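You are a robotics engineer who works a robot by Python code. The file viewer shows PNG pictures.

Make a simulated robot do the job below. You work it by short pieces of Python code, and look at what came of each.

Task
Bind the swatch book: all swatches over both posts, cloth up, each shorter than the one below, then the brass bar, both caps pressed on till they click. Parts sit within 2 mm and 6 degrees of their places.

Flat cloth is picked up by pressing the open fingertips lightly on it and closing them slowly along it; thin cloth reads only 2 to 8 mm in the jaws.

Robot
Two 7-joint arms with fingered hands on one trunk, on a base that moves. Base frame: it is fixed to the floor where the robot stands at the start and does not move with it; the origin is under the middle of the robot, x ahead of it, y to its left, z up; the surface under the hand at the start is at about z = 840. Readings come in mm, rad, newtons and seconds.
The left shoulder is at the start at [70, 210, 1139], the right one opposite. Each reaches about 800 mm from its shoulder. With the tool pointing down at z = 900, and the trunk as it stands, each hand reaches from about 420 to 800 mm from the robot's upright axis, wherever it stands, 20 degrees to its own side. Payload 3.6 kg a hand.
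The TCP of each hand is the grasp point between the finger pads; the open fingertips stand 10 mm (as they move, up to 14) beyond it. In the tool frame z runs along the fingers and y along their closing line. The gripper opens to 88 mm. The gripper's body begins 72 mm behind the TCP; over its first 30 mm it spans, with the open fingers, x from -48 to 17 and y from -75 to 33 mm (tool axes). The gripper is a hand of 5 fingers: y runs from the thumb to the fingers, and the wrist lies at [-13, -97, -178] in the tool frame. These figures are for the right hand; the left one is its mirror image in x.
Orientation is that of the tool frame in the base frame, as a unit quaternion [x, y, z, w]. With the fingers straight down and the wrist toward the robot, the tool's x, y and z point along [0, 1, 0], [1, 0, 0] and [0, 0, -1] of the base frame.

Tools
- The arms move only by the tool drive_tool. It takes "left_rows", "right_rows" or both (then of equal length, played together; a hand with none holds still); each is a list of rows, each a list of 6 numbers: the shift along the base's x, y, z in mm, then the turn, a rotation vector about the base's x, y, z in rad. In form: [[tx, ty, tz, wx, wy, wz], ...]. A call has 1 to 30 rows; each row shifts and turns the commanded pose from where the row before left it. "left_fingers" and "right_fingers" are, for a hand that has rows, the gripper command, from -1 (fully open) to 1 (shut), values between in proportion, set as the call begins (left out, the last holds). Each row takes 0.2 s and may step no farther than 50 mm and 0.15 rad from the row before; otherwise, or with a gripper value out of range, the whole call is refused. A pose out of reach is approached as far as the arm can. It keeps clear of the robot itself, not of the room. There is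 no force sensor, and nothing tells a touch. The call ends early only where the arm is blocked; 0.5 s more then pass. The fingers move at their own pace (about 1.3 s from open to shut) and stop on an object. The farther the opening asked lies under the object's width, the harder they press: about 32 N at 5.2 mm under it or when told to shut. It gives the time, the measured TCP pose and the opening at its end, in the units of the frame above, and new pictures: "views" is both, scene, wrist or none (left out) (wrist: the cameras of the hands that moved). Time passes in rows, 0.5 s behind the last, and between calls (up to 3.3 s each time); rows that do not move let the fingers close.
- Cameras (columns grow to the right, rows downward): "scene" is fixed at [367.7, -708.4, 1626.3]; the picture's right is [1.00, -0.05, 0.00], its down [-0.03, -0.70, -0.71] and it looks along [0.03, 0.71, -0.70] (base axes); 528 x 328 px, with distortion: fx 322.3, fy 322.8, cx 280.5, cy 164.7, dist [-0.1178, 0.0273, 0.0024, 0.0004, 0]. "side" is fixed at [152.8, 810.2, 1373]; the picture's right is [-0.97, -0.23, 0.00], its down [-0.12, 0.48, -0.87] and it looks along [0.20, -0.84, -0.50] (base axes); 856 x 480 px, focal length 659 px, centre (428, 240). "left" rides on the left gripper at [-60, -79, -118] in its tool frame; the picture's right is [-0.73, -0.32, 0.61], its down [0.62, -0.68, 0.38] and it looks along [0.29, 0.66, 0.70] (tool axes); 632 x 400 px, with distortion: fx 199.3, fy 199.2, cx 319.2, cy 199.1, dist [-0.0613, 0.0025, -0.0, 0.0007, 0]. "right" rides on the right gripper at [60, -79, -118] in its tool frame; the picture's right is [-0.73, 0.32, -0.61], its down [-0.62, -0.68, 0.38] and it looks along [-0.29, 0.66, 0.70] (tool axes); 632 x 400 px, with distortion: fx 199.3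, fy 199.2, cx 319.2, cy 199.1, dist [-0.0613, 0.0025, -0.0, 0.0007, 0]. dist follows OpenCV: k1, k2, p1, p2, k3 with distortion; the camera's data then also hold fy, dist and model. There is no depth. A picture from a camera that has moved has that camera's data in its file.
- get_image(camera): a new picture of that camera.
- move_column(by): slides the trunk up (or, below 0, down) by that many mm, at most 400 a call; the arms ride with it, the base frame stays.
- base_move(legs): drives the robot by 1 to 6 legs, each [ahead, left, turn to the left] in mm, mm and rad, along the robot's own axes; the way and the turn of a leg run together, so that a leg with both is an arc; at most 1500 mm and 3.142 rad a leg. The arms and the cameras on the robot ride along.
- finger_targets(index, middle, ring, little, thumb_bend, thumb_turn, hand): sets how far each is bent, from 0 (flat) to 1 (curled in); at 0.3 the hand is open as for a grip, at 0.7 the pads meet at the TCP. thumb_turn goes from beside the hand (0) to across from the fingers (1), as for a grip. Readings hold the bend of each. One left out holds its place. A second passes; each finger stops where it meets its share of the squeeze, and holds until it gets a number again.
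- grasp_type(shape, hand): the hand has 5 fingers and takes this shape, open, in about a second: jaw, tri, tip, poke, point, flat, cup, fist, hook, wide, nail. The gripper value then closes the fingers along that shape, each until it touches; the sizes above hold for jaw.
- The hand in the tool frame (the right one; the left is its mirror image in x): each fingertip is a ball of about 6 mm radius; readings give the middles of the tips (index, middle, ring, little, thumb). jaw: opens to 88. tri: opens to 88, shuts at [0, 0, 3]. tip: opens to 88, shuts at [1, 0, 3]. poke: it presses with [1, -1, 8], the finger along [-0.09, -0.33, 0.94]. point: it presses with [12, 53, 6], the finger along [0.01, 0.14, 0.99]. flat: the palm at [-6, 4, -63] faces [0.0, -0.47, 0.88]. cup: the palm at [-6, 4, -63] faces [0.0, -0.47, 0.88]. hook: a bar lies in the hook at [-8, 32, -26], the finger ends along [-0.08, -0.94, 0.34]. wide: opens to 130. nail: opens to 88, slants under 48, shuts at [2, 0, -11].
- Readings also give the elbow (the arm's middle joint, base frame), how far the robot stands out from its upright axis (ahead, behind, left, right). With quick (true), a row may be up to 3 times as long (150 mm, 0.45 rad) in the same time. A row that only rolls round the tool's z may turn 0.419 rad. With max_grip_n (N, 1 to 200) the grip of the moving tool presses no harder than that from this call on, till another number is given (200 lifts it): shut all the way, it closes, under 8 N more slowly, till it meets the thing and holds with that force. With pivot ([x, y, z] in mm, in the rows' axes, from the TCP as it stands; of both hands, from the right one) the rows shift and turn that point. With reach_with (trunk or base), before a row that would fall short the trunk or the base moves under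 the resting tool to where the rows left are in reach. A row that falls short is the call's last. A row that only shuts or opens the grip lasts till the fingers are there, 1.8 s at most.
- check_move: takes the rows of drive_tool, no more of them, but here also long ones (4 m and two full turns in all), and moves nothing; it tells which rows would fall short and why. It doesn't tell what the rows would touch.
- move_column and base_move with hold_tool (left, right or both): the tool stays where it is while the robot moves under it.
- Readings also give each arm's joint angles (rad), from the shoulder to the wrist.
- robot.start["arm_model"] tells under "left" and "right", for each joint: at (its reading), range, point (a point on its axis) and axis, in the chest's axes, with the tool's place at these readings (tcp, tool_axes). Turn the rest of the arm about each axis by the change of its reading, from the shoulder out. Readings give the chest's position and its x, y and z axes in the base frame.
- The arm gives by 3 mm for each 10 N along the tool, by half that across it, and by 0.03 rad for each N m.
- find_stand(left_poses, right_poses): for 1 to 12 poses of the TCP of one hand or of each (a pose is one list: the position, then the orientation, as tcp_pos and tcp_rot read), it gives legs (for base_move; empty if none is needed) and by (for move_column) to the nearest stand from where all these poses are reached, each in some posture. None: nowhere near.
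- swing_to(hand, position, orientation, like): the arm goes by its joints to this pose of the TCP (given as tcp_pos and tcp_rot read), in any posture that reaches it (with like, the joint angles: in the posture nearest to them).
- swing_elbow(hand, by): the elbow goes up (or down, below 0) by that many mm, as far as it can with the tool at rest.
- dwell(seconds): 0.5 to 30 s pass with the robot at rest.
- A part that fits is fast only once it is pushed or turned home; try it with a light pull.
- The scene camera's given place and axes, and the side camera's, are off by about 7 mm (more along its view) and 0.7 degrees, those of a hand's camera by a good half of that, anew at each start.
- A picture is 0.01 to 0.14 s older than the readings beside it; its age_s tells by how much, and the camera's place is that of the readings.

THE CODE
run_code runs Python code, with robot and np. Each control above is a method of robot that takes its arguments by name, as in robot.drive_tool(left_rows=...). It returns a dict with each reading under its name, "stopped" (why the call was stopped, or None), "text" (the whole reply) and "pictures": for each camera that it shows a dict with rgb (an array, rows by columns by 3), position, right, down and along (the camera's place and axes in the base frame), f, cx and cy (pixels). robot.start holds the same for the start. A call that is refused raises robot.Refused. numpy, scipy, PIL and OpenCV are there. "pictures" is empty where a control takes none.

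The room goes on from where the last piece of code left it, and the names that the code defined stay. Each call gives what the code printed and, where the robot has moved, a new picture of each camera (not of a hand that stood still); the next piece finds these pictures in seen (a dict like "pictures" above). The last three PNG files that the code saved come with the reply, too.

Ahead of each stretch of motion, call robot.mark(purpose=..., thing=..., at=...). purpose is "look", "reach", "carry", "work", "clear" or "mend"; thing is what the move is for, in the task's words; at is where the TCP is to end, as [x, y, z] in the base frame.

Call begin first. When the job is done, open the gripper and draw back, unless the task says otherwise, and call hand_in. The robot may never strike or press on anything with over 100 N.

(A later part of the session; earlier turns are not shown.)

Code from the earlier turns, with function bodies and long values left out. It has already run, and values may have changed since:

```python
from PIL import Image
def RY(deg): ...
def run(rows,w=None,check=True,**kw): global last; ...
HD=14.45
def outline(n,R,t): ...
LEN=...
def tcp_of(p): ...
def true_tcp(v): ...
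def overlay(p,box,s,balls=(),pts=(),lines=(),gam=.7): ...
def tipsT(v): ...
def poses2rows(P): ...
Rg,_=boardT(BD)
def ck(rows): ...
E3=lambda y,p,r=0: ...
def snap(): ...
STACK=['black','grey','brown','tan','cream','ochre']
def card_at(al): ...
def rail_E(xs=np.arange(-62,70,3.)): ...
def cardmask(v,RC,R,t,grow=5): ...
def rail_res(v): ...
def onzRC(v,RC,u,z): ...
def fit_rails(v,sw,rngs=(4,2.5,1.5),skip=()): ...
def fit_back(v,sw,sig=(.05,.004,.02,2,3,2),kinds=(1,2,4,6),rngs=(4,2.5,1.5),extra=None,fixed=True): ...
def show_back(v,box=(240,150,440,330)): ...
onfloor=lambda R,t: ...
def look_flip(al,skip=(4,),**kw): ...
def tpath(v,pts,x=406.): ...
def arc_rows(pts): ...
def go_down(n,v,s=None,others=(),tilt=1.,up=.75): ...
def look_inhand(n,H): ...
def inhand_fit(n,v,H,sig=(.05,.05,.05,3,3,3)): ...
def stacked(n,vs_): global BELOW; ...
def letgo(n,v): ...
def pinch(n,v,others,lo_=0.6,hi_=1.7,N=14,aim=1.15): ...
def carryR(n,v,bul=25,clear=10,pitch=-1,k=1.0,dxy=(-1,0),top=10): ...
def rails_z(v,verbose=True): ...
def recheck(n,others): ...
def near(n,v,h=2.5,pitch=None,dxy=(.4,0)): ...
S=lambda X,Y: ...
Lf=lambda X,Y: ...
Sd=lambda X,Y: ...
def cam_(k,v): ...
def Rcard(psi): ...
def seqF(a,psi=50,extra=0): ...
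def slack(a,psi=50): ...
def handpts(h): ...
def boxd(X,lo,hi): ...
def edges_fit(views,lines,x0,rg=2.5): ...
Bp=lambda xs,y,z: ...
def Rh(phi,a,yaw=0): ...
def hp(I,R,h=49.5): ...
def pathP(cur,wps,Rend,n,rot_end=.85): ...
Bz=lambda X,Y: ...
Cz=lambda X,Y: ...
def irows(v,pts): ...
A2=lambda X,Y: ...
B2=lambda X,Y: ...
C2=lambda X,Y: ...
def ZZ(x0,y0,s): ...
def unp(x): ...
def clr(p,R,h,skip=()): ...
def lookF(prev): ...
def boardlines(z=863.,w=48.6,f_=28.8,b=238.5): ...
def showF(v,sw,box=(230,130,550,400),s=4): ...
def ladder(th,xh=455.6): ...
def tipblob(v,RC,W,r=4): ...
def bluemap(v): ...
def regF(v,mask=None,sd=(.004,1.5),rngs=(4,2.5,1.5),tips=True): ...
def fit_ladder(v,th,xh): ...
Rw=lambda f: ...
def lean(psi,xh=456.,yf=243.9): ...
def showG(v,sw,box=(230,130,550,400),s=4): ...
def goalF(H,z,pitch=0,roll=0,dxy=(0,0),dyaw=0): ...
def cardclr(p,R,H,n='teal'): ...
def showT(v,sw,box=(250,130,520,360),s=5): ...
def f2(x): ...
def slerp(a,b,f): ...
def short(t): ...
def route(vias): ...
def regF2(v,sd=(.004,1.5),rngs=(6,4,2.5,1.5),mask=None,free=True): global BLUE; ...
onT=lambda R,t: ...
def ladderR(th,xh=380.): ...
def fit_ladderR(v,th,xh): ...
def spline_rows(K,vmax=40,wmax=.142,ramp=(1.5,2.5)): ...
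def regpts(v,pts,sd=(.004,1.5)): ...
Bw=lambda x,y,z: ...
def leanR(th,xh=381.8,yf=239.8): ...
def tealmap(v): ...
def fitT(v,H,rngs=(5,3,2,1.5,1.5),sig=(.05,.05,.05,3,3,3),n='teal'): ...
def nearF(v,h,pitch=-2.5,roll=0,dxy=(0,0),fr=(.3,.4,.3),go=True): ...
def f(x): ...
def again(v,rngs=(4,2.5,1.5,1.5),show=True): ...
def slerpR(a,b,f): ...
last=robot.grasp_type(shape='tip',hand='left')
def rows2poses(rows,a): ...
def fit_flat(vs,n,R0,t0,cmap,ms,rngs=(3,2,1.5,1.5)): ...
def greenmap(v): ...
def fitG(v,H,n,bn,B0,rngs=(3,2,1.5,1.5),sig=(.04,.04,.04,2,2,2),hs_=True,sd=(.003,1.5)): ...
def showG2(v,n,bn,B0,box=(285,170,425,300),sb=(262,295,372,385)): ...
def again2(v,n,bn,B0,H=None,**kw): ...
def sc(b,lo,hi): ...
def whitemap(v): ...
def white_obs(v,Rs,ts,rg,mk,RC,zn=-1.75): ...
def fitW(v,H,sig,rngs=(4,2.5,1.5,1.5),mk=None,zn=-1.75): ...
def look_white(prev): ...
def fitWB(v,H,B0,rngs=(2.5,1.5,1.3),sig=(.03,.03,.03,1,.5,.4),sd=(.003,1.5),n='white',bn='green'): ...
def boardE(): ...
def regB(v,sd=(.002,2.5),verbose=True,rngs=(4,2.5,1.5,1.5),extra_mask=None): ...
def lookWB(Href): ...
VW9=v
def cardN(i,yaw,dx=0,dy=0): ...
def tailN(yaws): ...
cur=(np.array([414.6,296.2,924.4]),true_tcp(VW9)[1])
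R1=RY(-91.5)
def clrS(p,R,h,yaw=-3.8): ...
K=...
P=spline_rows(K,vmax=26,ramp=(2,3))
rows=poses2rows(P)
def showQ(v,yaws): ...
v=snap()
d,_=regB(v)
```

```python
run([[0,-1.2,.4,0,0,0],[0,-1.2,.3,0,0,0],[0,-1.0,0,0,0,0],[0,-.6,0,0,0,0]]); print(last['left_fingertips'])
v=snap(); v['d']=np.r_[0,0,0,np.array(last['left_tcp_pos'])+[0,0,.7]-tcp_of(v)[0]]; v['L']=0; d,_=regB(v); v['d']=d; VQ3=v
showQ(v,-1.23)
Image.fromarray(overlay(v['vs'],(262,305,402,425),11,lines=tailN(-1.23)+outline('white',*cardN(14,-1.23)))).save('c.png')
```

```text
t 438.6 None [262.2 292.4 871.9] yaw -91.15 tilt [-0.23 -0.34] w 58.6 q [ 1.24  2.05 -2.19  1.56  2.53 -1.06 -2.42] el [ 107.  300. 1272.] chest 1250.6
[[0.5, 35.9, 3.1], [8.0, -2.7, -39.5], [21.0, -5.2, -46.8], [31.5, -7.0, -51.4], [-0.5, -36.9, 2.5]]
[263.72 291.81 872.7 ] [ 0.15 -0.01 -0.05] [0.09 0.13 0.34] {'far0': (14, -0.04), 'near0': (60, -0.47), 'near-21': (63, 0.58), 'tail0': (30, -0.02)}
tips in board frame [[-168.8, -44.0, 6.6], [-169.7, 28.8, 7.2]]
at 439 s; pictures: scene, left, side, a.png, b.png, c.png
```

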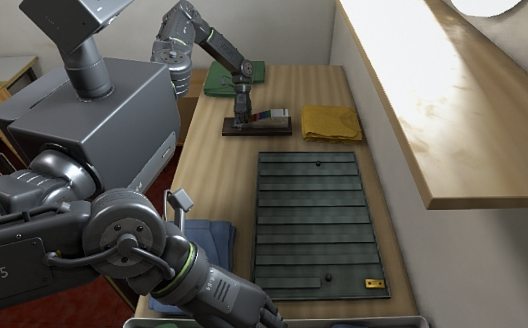

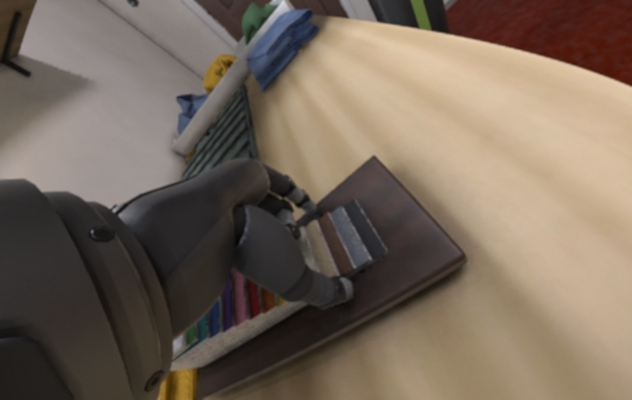

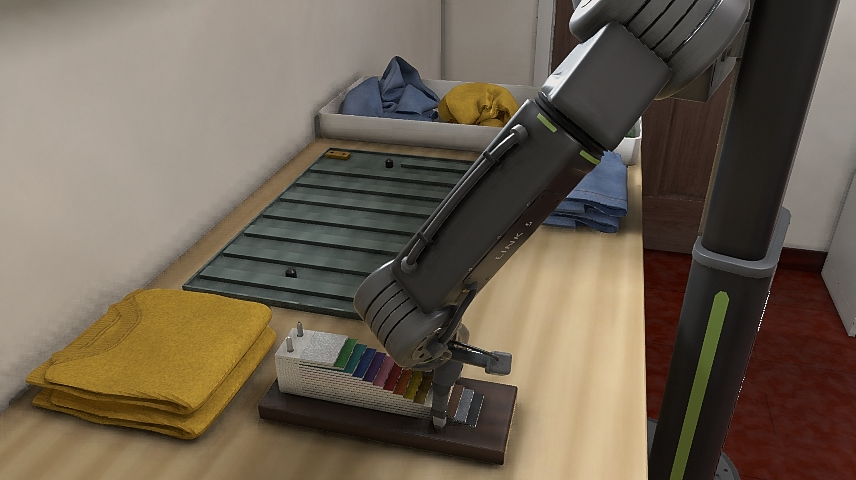

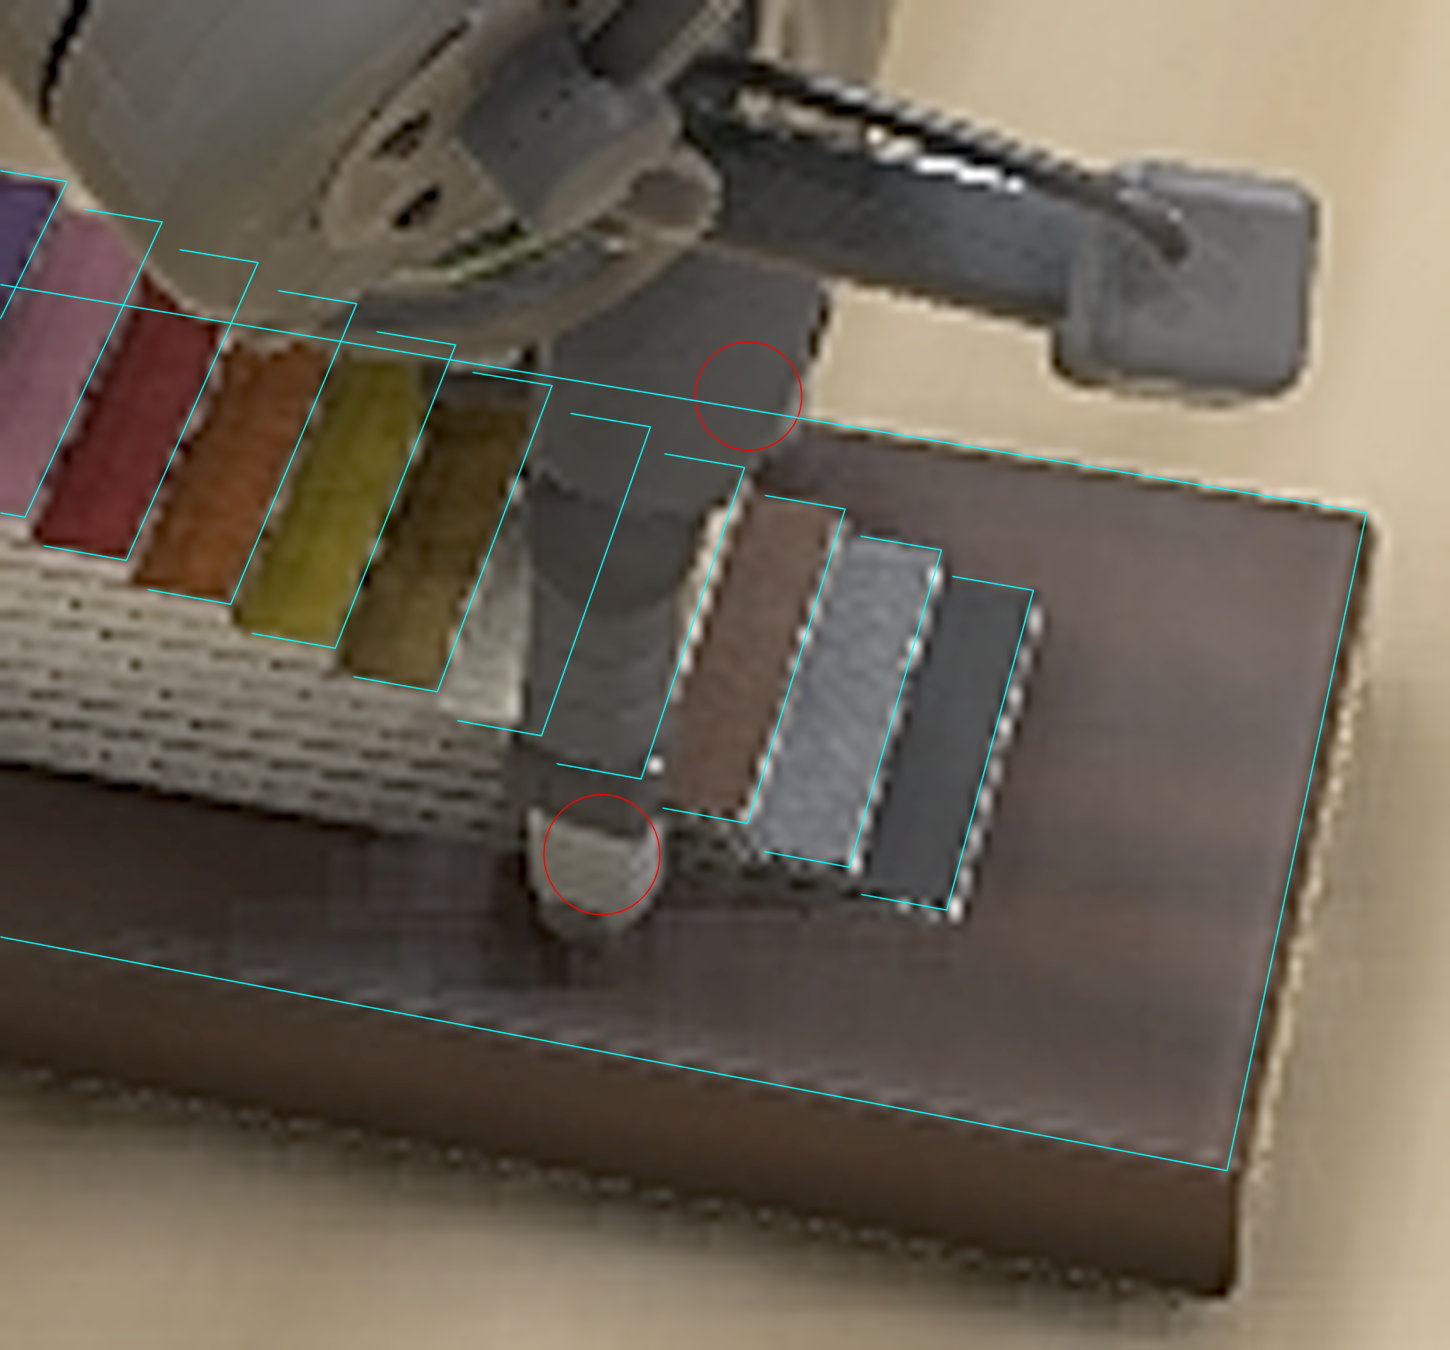

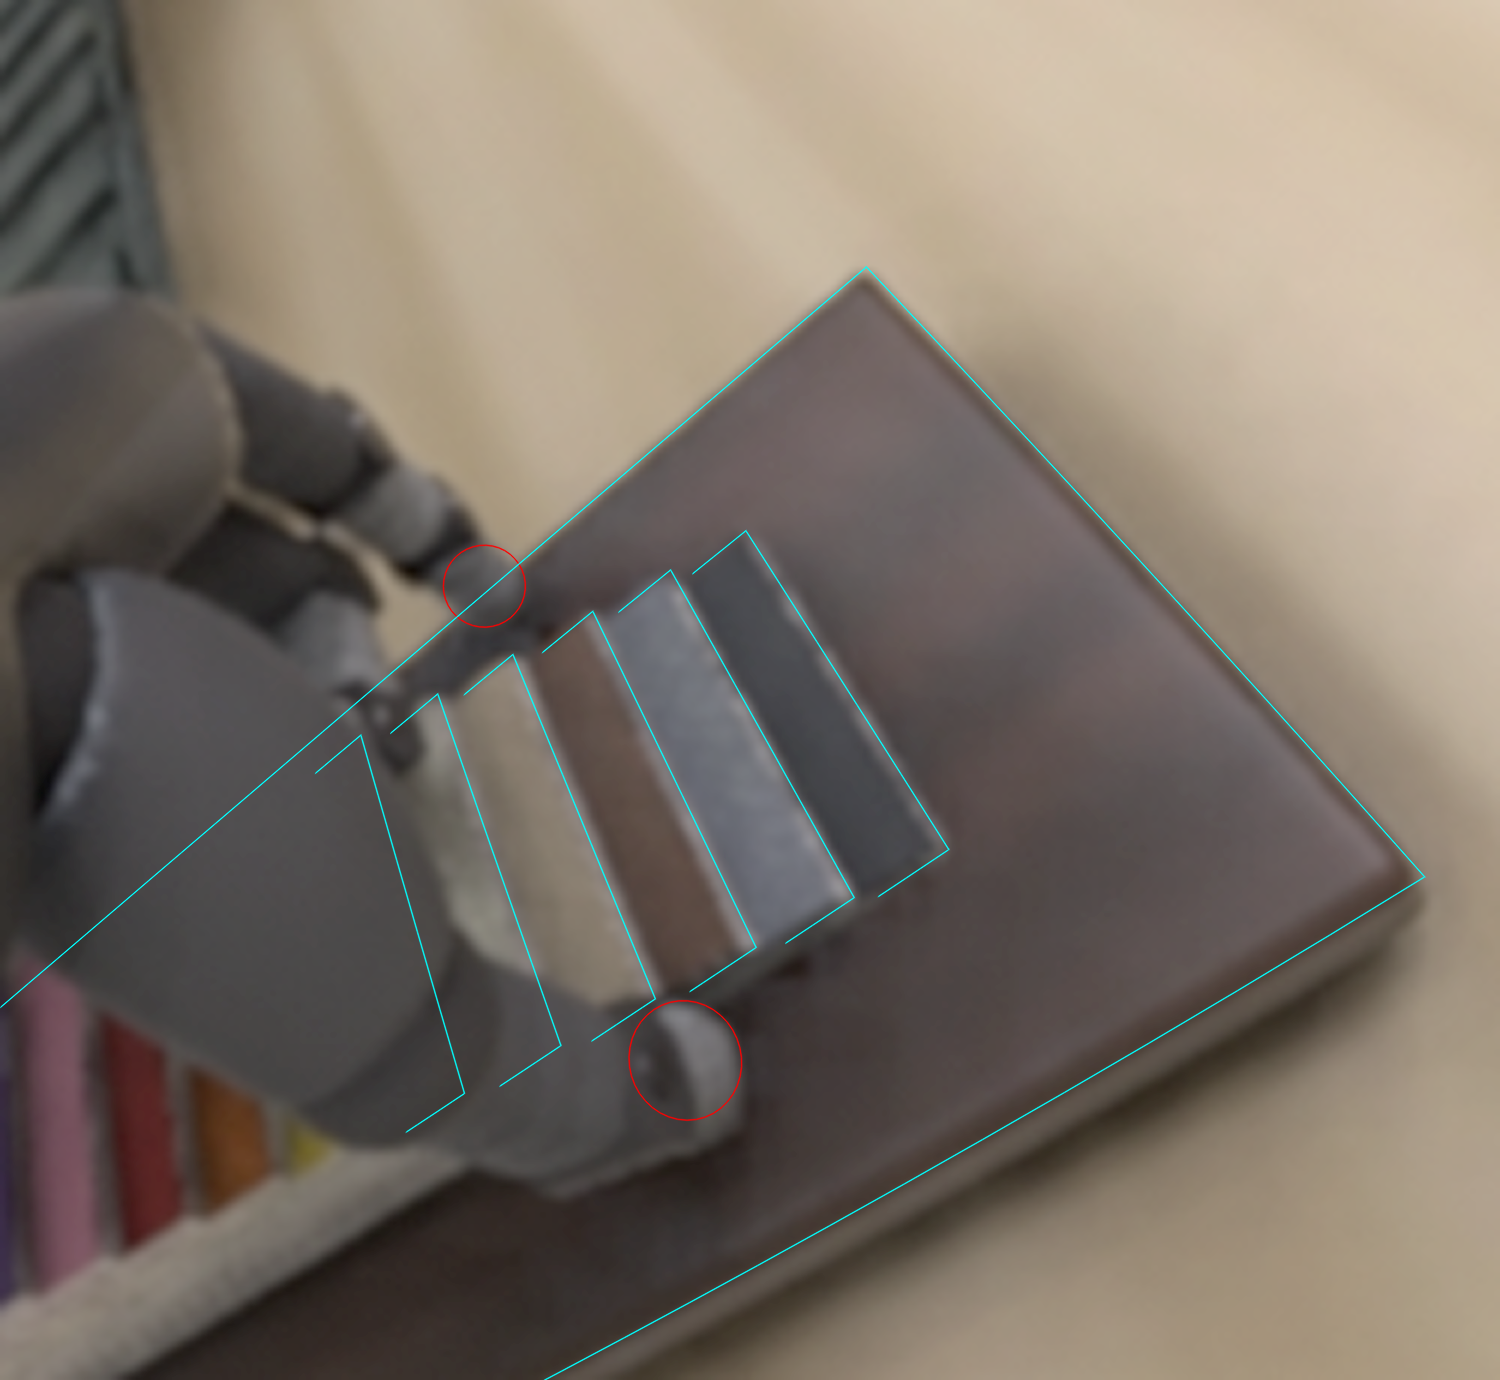

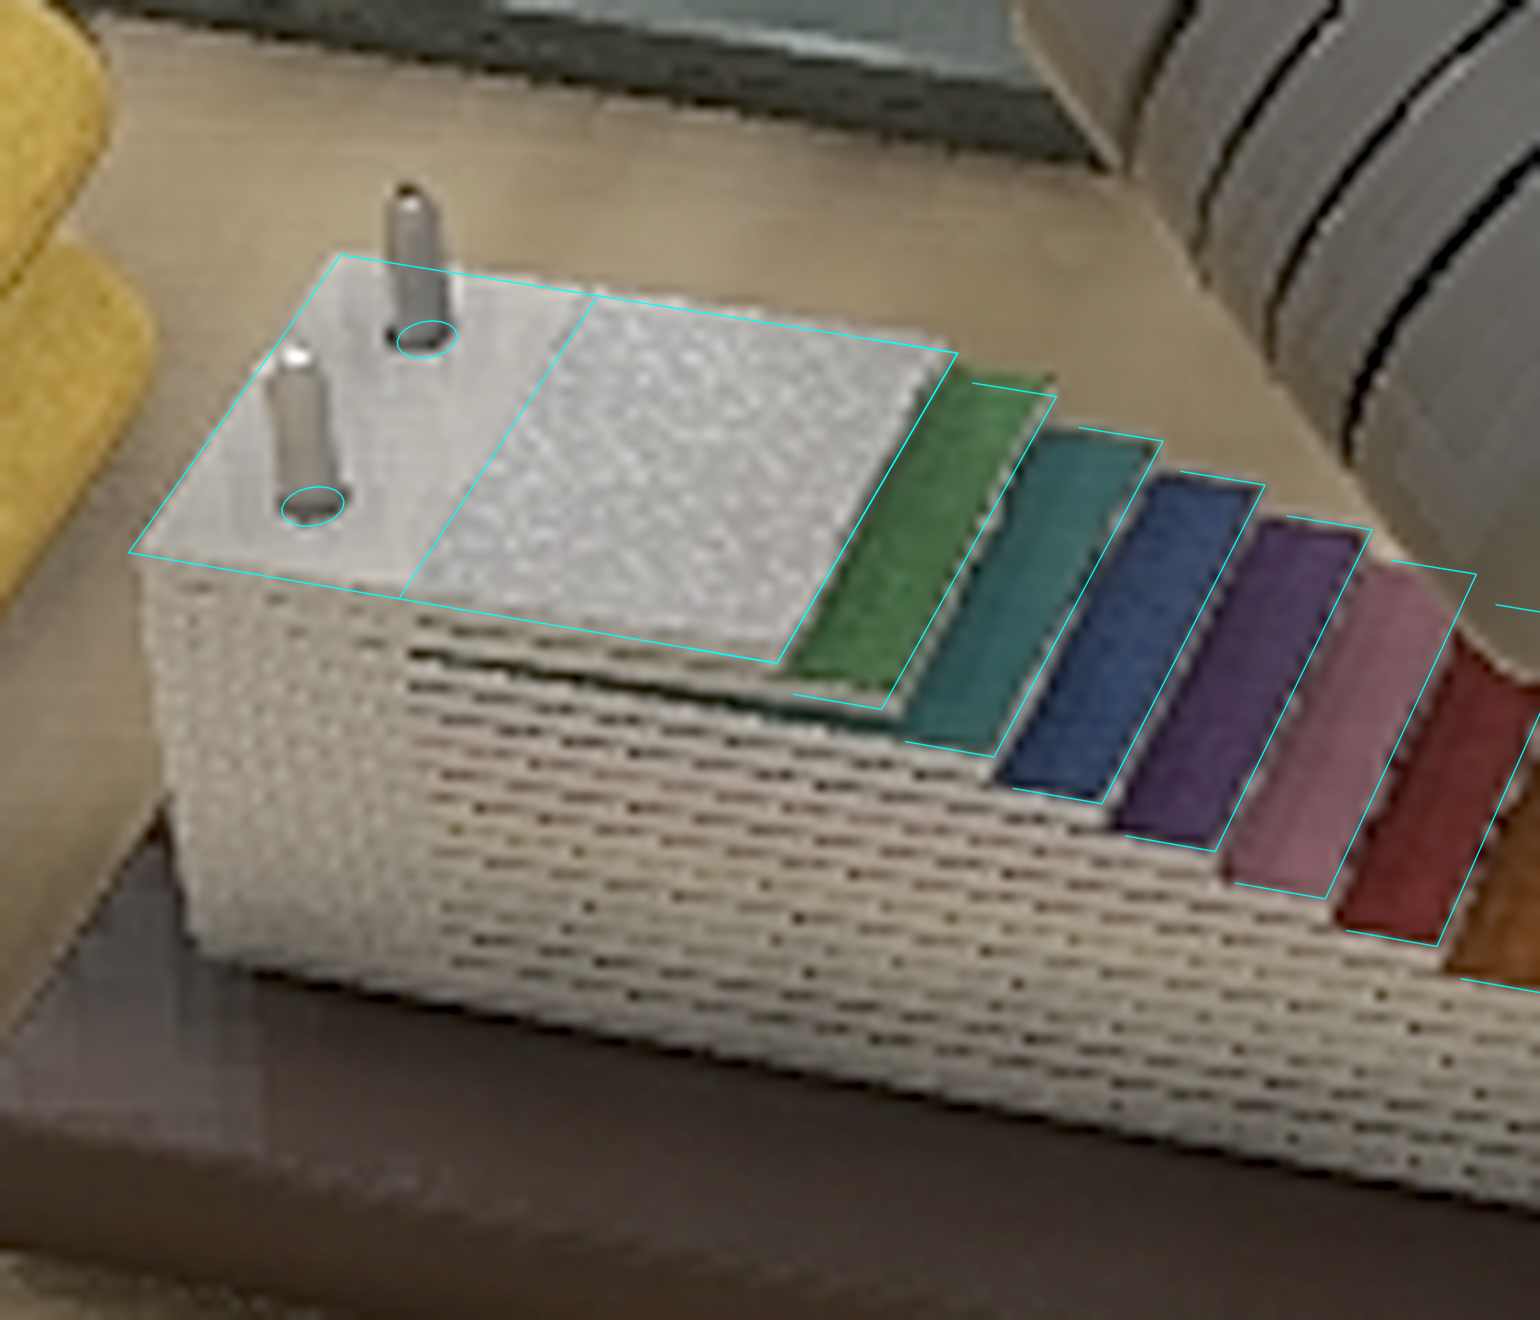

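```python
cur=true_tcp(VQ3); cur=(cur[0]+[0,.7,0],cur[1]); R1=RY(-91.2)
K=[cur,(np.array([264.5,296.5,881.]),R1),(np.array([300,298.6,903.]),R1),(np.array([362,297.9,919.]),R1),(np.array([386.,297.3,918.]),R1)]
P=spline_rows(K,vmax=28,ramp=(2.5,2.5)); rows=poses2rows(P); print(len(rows),short(ck(rows+[[0,8,0,0,0,0],[0,0,40,0,0,0]])))
for p,R in P: print(p.round(1),clrS(p,R,36,-1.23),clr(p,R,36)[:1])
```

```text
7 OK
[263.7 292.5 872.7] {'thumb': -1.6, 'index': 13.2, 'curl': 8.5, 'cam': 103.9, 'body': 38.7} [('thumb-stack', -2.0)]
[264.8 296.7 882.1] {'thumb': 2.8, 'index': 9.2, 'curl': 16.9, 'cam': 113.5, 'body': 47.0} [('thumb-stack', 2.4)]
[280.5 298.2 895. ] {'thumb': 7.1, 'index': 9.3, 'curl': 24.4, 'cam': 121.3, 'body': 54.3} [('thumb-stack', 6.8)]
[304.7 298.6 904.8] {'thumb': 9.4, 'index': 10.1, 'curl': 26.3, 'cam': 123.3, 'body': 56.5} [('thumb-stack', 9.1)]
[329.3 298.4 913.5] {'thumb': 10.4, 'index': 10.6, 'curl': 27.0, 'cam': 124.1, 'body': 57.1} [('index-stack', 9.8)]
[354.8 298.  918.7] {'thumb': 8.1, 'index': 8.0, 'curl': 23.9, 'cam': 121.4, 'body': 56.0} [('index-stack', 7.1)]
[375.6 297.6 918.8] {'thumb': 6.3, 'index': 6.1, 'curl': 20.6, 'cam': 115.5, 'body': 55.6} [('index-stack', 4.9)]
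[386.  297.3 918. ] {'thumb': 5.8, 'index': 5.8, 'curl': 19.8, 'cam': 111.9, 'body': 54.8} [('index-stack', 4.6)]
at 439 s; pictures: scene, side
```

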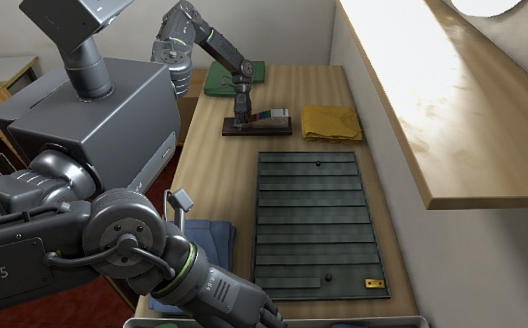

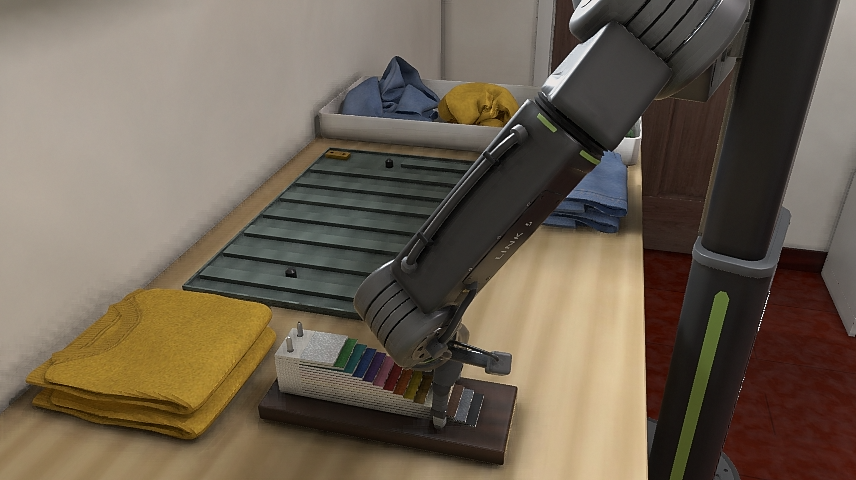

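```python
r0=np.array(rows[0]); a=np.array([0,2.8,1.2,0,0,0]); rows2=[[float(x) for x in a],[float(x) for x in r0-a]]+rows[1:]
robot.mark(purpose='mend',thing='green and white swatches (square them)',at=[386.,303.,918.])
run(rows2); print(last['left_fingertips'])
v=snap(); v['d']=np.r_[0,0,0,np.array(last['left_tcp_pos'])+[0,0,.7]-tcp_of(v)[0]]; v['L']=0; d,_=regB(v); v['d']=d+[0,0,0,-1.2,-.5,-1.]; VQ4=v
def showQ2(v,yaws):
    T=tipsT(v)[[0,4]]; print('tips in board frame',((T-[433.1,296.3,863])@Rg).round(1).tolist())
    ln=tailN(yaws)[30:]+outline('white',*cardN(14,yaws[14] if np.ndim(yaws) else yaws))
    Image.fromarray(overlay(v['vs'],(262,305,402,425),11,[(X,6) for X in T],lines=ln)).save('a.png')
    Image.fromarray(overlay(v,(270,150,430,320),9,[(X,6) for X in T],lines=ln)).save('b.png')
showQ2(v,[-1.23]*13+[1.,1.])
```

```text
t 440.8 None [384.8 296.3 918.4] yaw -91.15 tilt [-0.34  0.35] w 58.6 q [ 1.21  1.84 -1.9   1.35  2.51 -1.25 -2.19] el [ 176.  296. 1262.] chest 1251.2
[[0.5, 35.9, 3.1], [8.0, -2.7, -39.5], [21.0, -5.2, -46.8], [31.5, -7.0, -51.4], [-0.5, -36.9, 2.5]]
[386.46 297.27 920.66] [0.   0.09 0.01] [0.34 0.18 0.39] {'far0': (21, 0.23), 'near0': (47, -0.48), 'near-21': (64, 0.48), 'tail0': (30, -0.07), 'head0': (5, -1.01)}
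tips in board frame [[-47.4, -36.5, 53.7], [-48.3, 36.3, 54.0]]
at 441 s; pictures: scene, left, side, a.png, b.png
```

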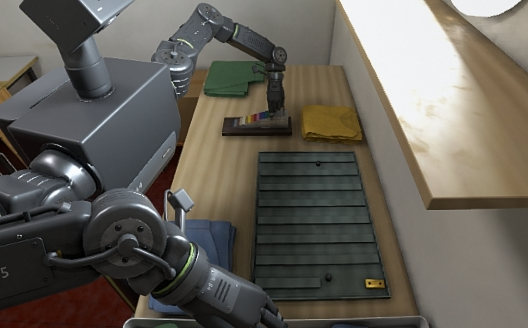

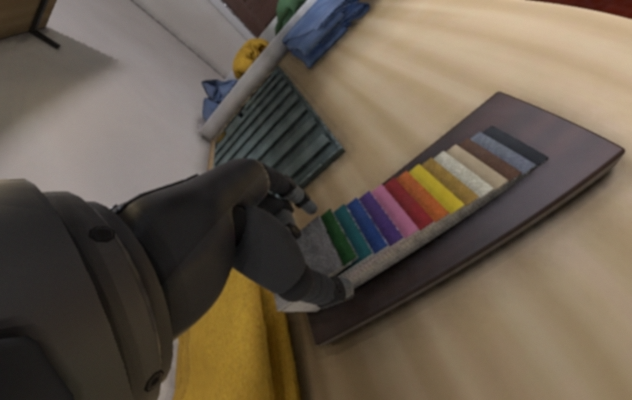

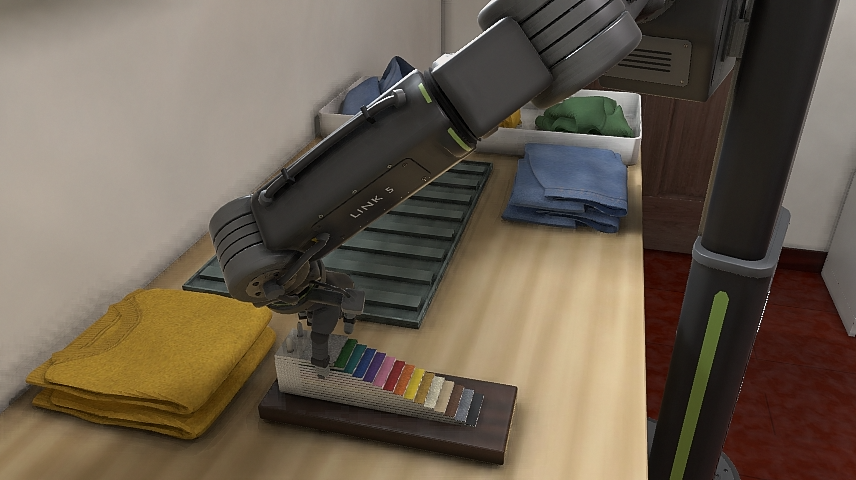

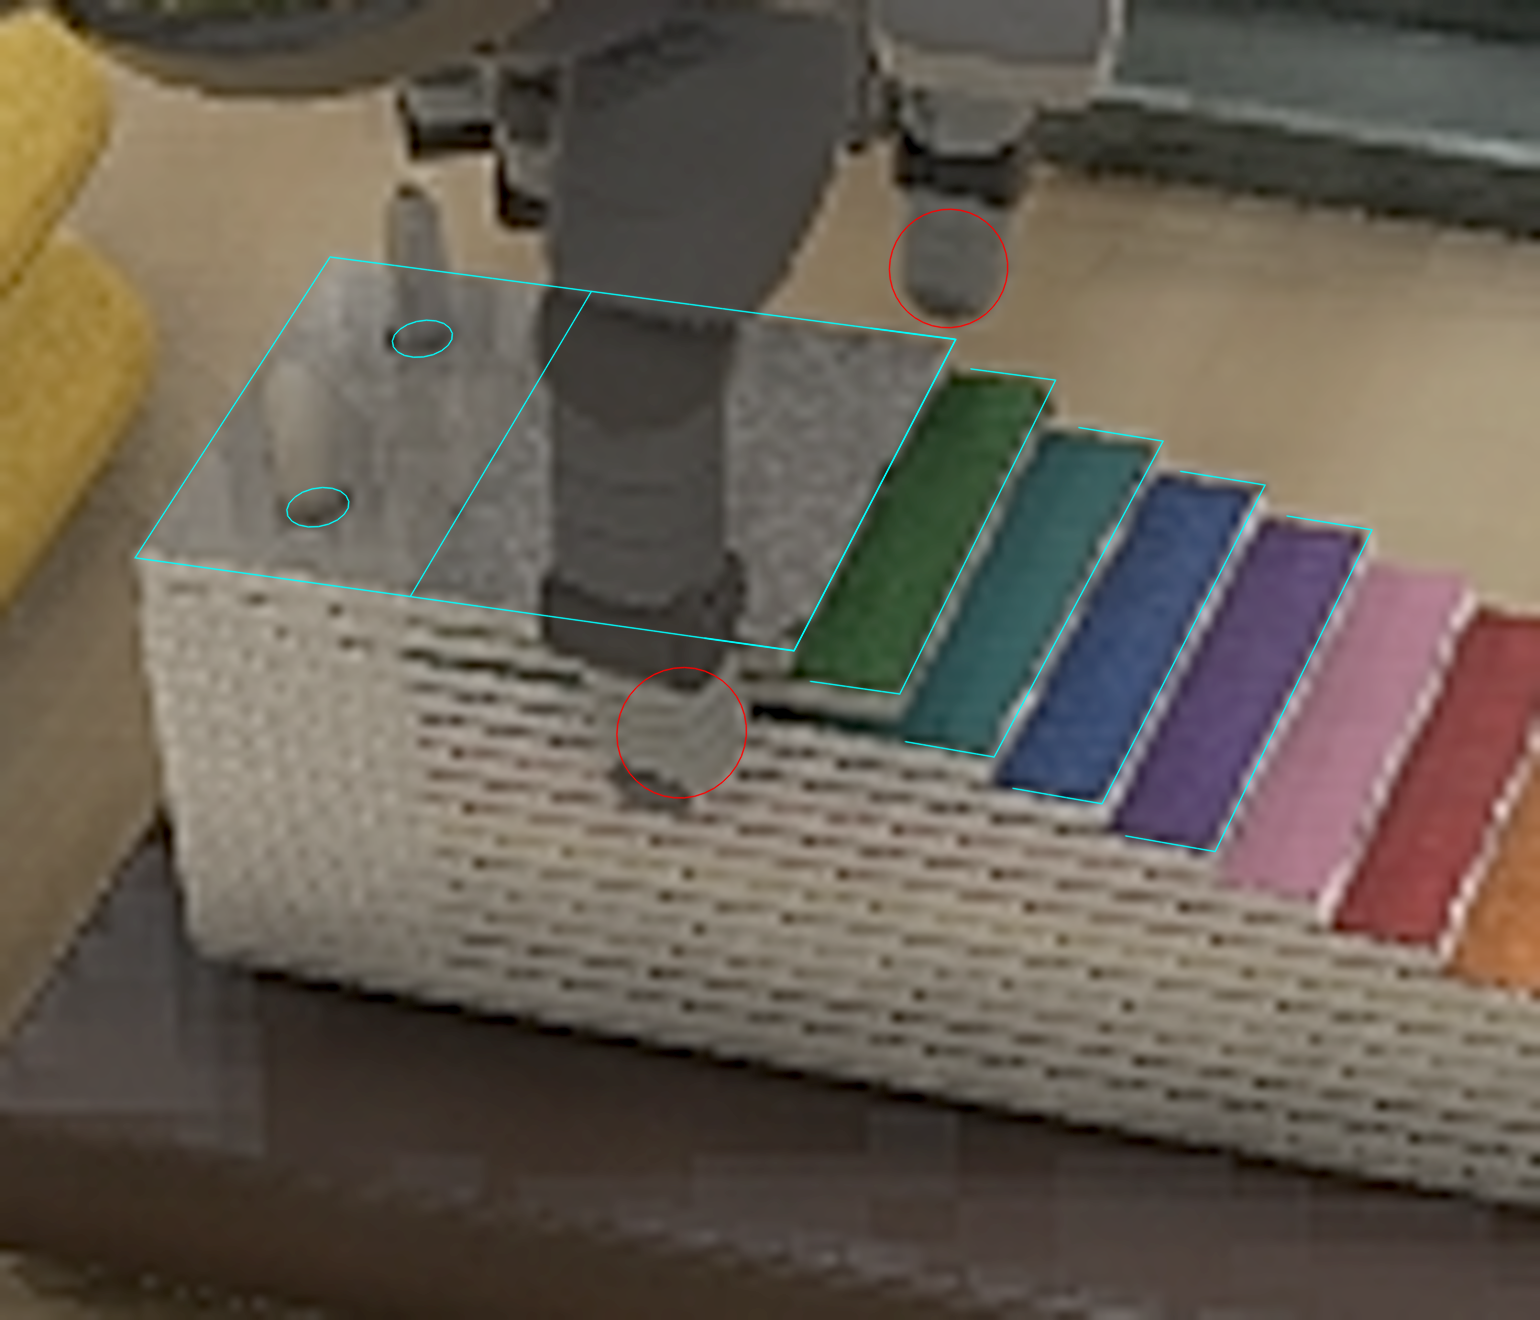

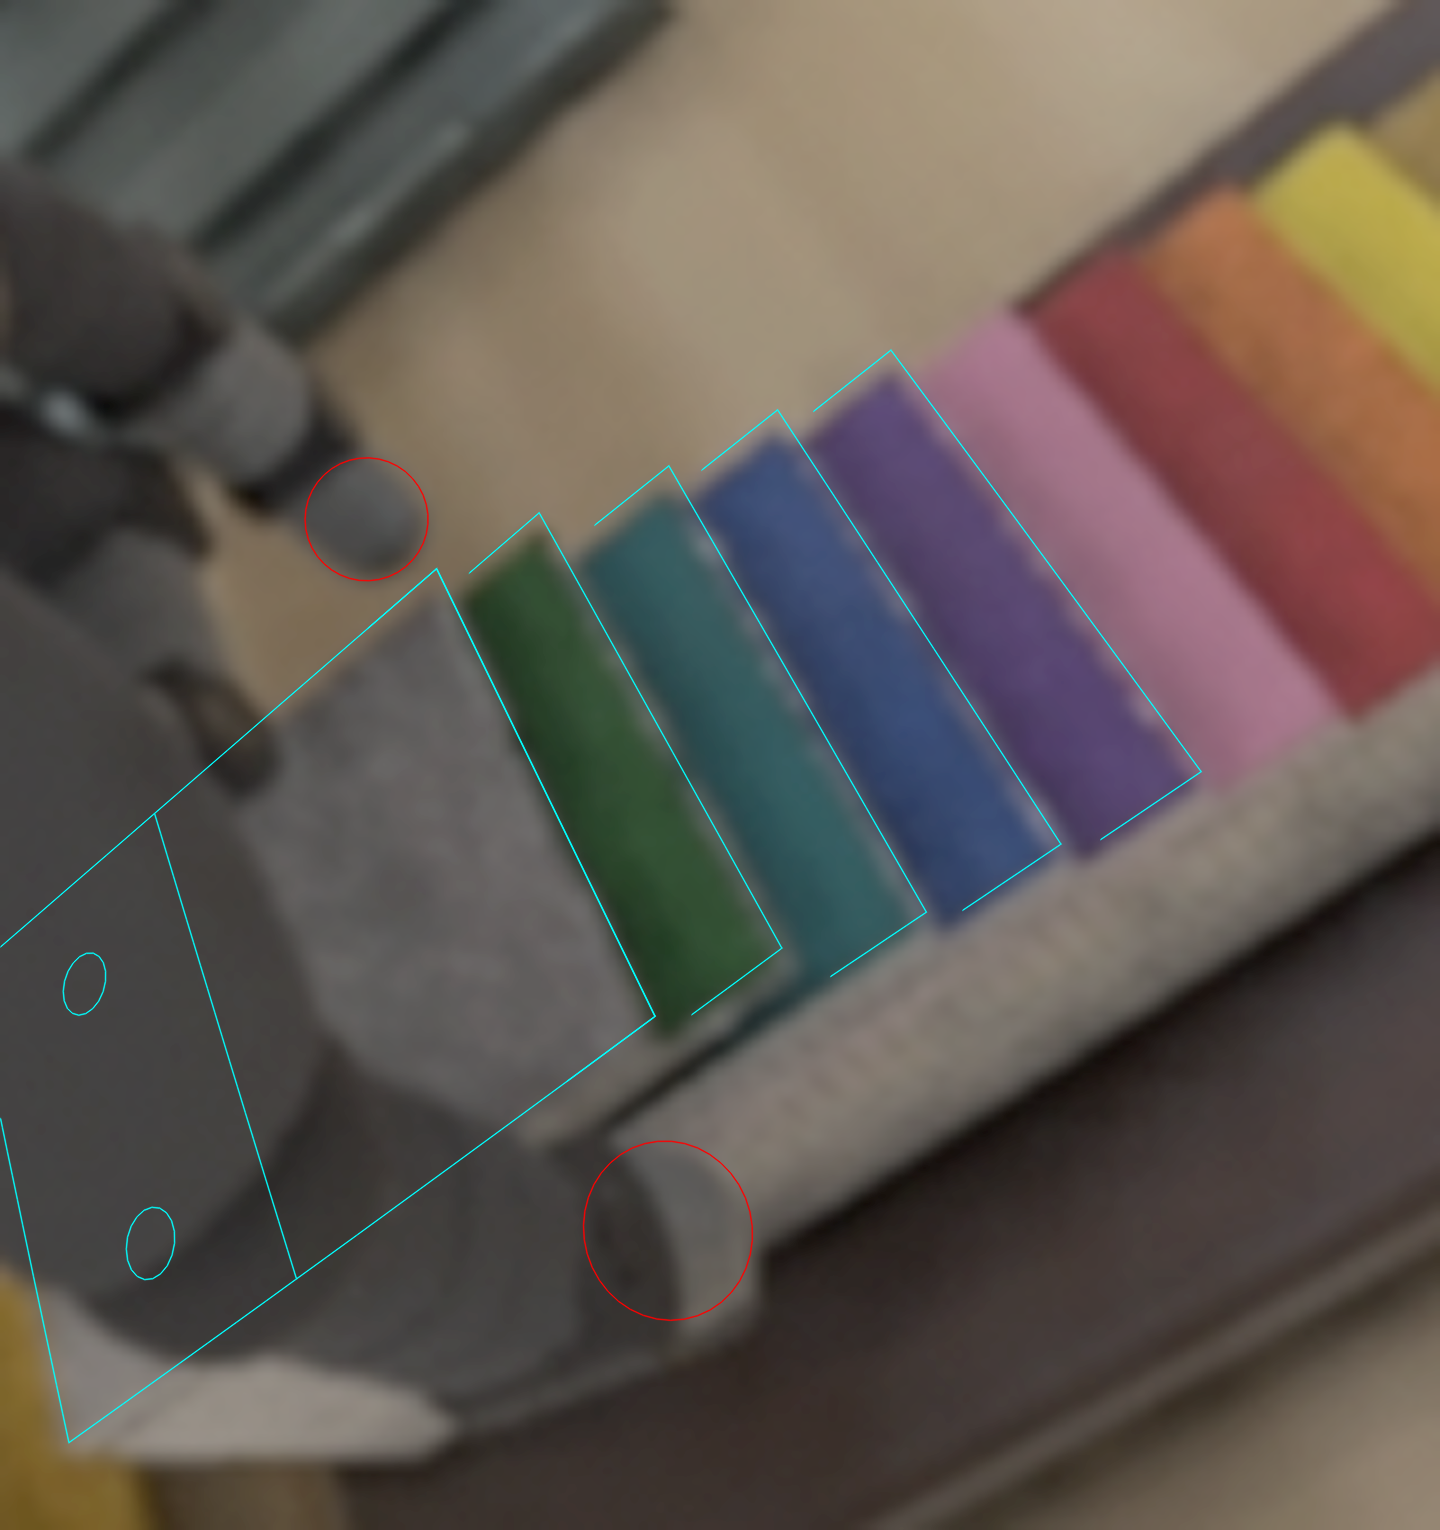

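```python
run([[0,2.5,-2.2,0,0,0],[0,2.4,-.9,0,0,0],[0,1.6,0,0,0,0],[0,1.1,0,0,0,0]]); print(last['left_fingertips'])
v=snap(); v['d']=np.r_[0,0,0,np.array(last['left_tcp_pos'])+[0,0,.7]-tcp_of(v)[0]]; v['L']=0; d,_=regB(v); v['d']=d+[0,0,0,-1.,-1.6,-1.]; VQ5=v
showQ2(v,-1.23)
```

```text
t 442.1 None [385.7 305.3 915.2] yaw -91.15 tilt [-0.34  0.35] w 59.0 q [ 1.21  1.82 -1.92  1.3   2.53 -1.26 -2.22] el [ 182.  299. 1260.] chest 1251.2
[[0.5, 35.9, 3.1], [8.0, -2.7, -39.5], [21.0, -5.2, -46.8], [31.5, -7.0, -51.4], [-0.5, -36.9, 2.5]]
[388.87 307.81 920.79] [-0.04  0.02 -0.03] [0.38 0.22 0.51] {'far0': (21, 0.07), 'near-21': (64, 0.05), 'tail0': (30, -0.04)}
tips in board frame [[-45.0, -27.0, 53.8], [-45.9, 45.8, 54.1]]
at 442 s; pictures: scene, left, side, a.png, b.png
```

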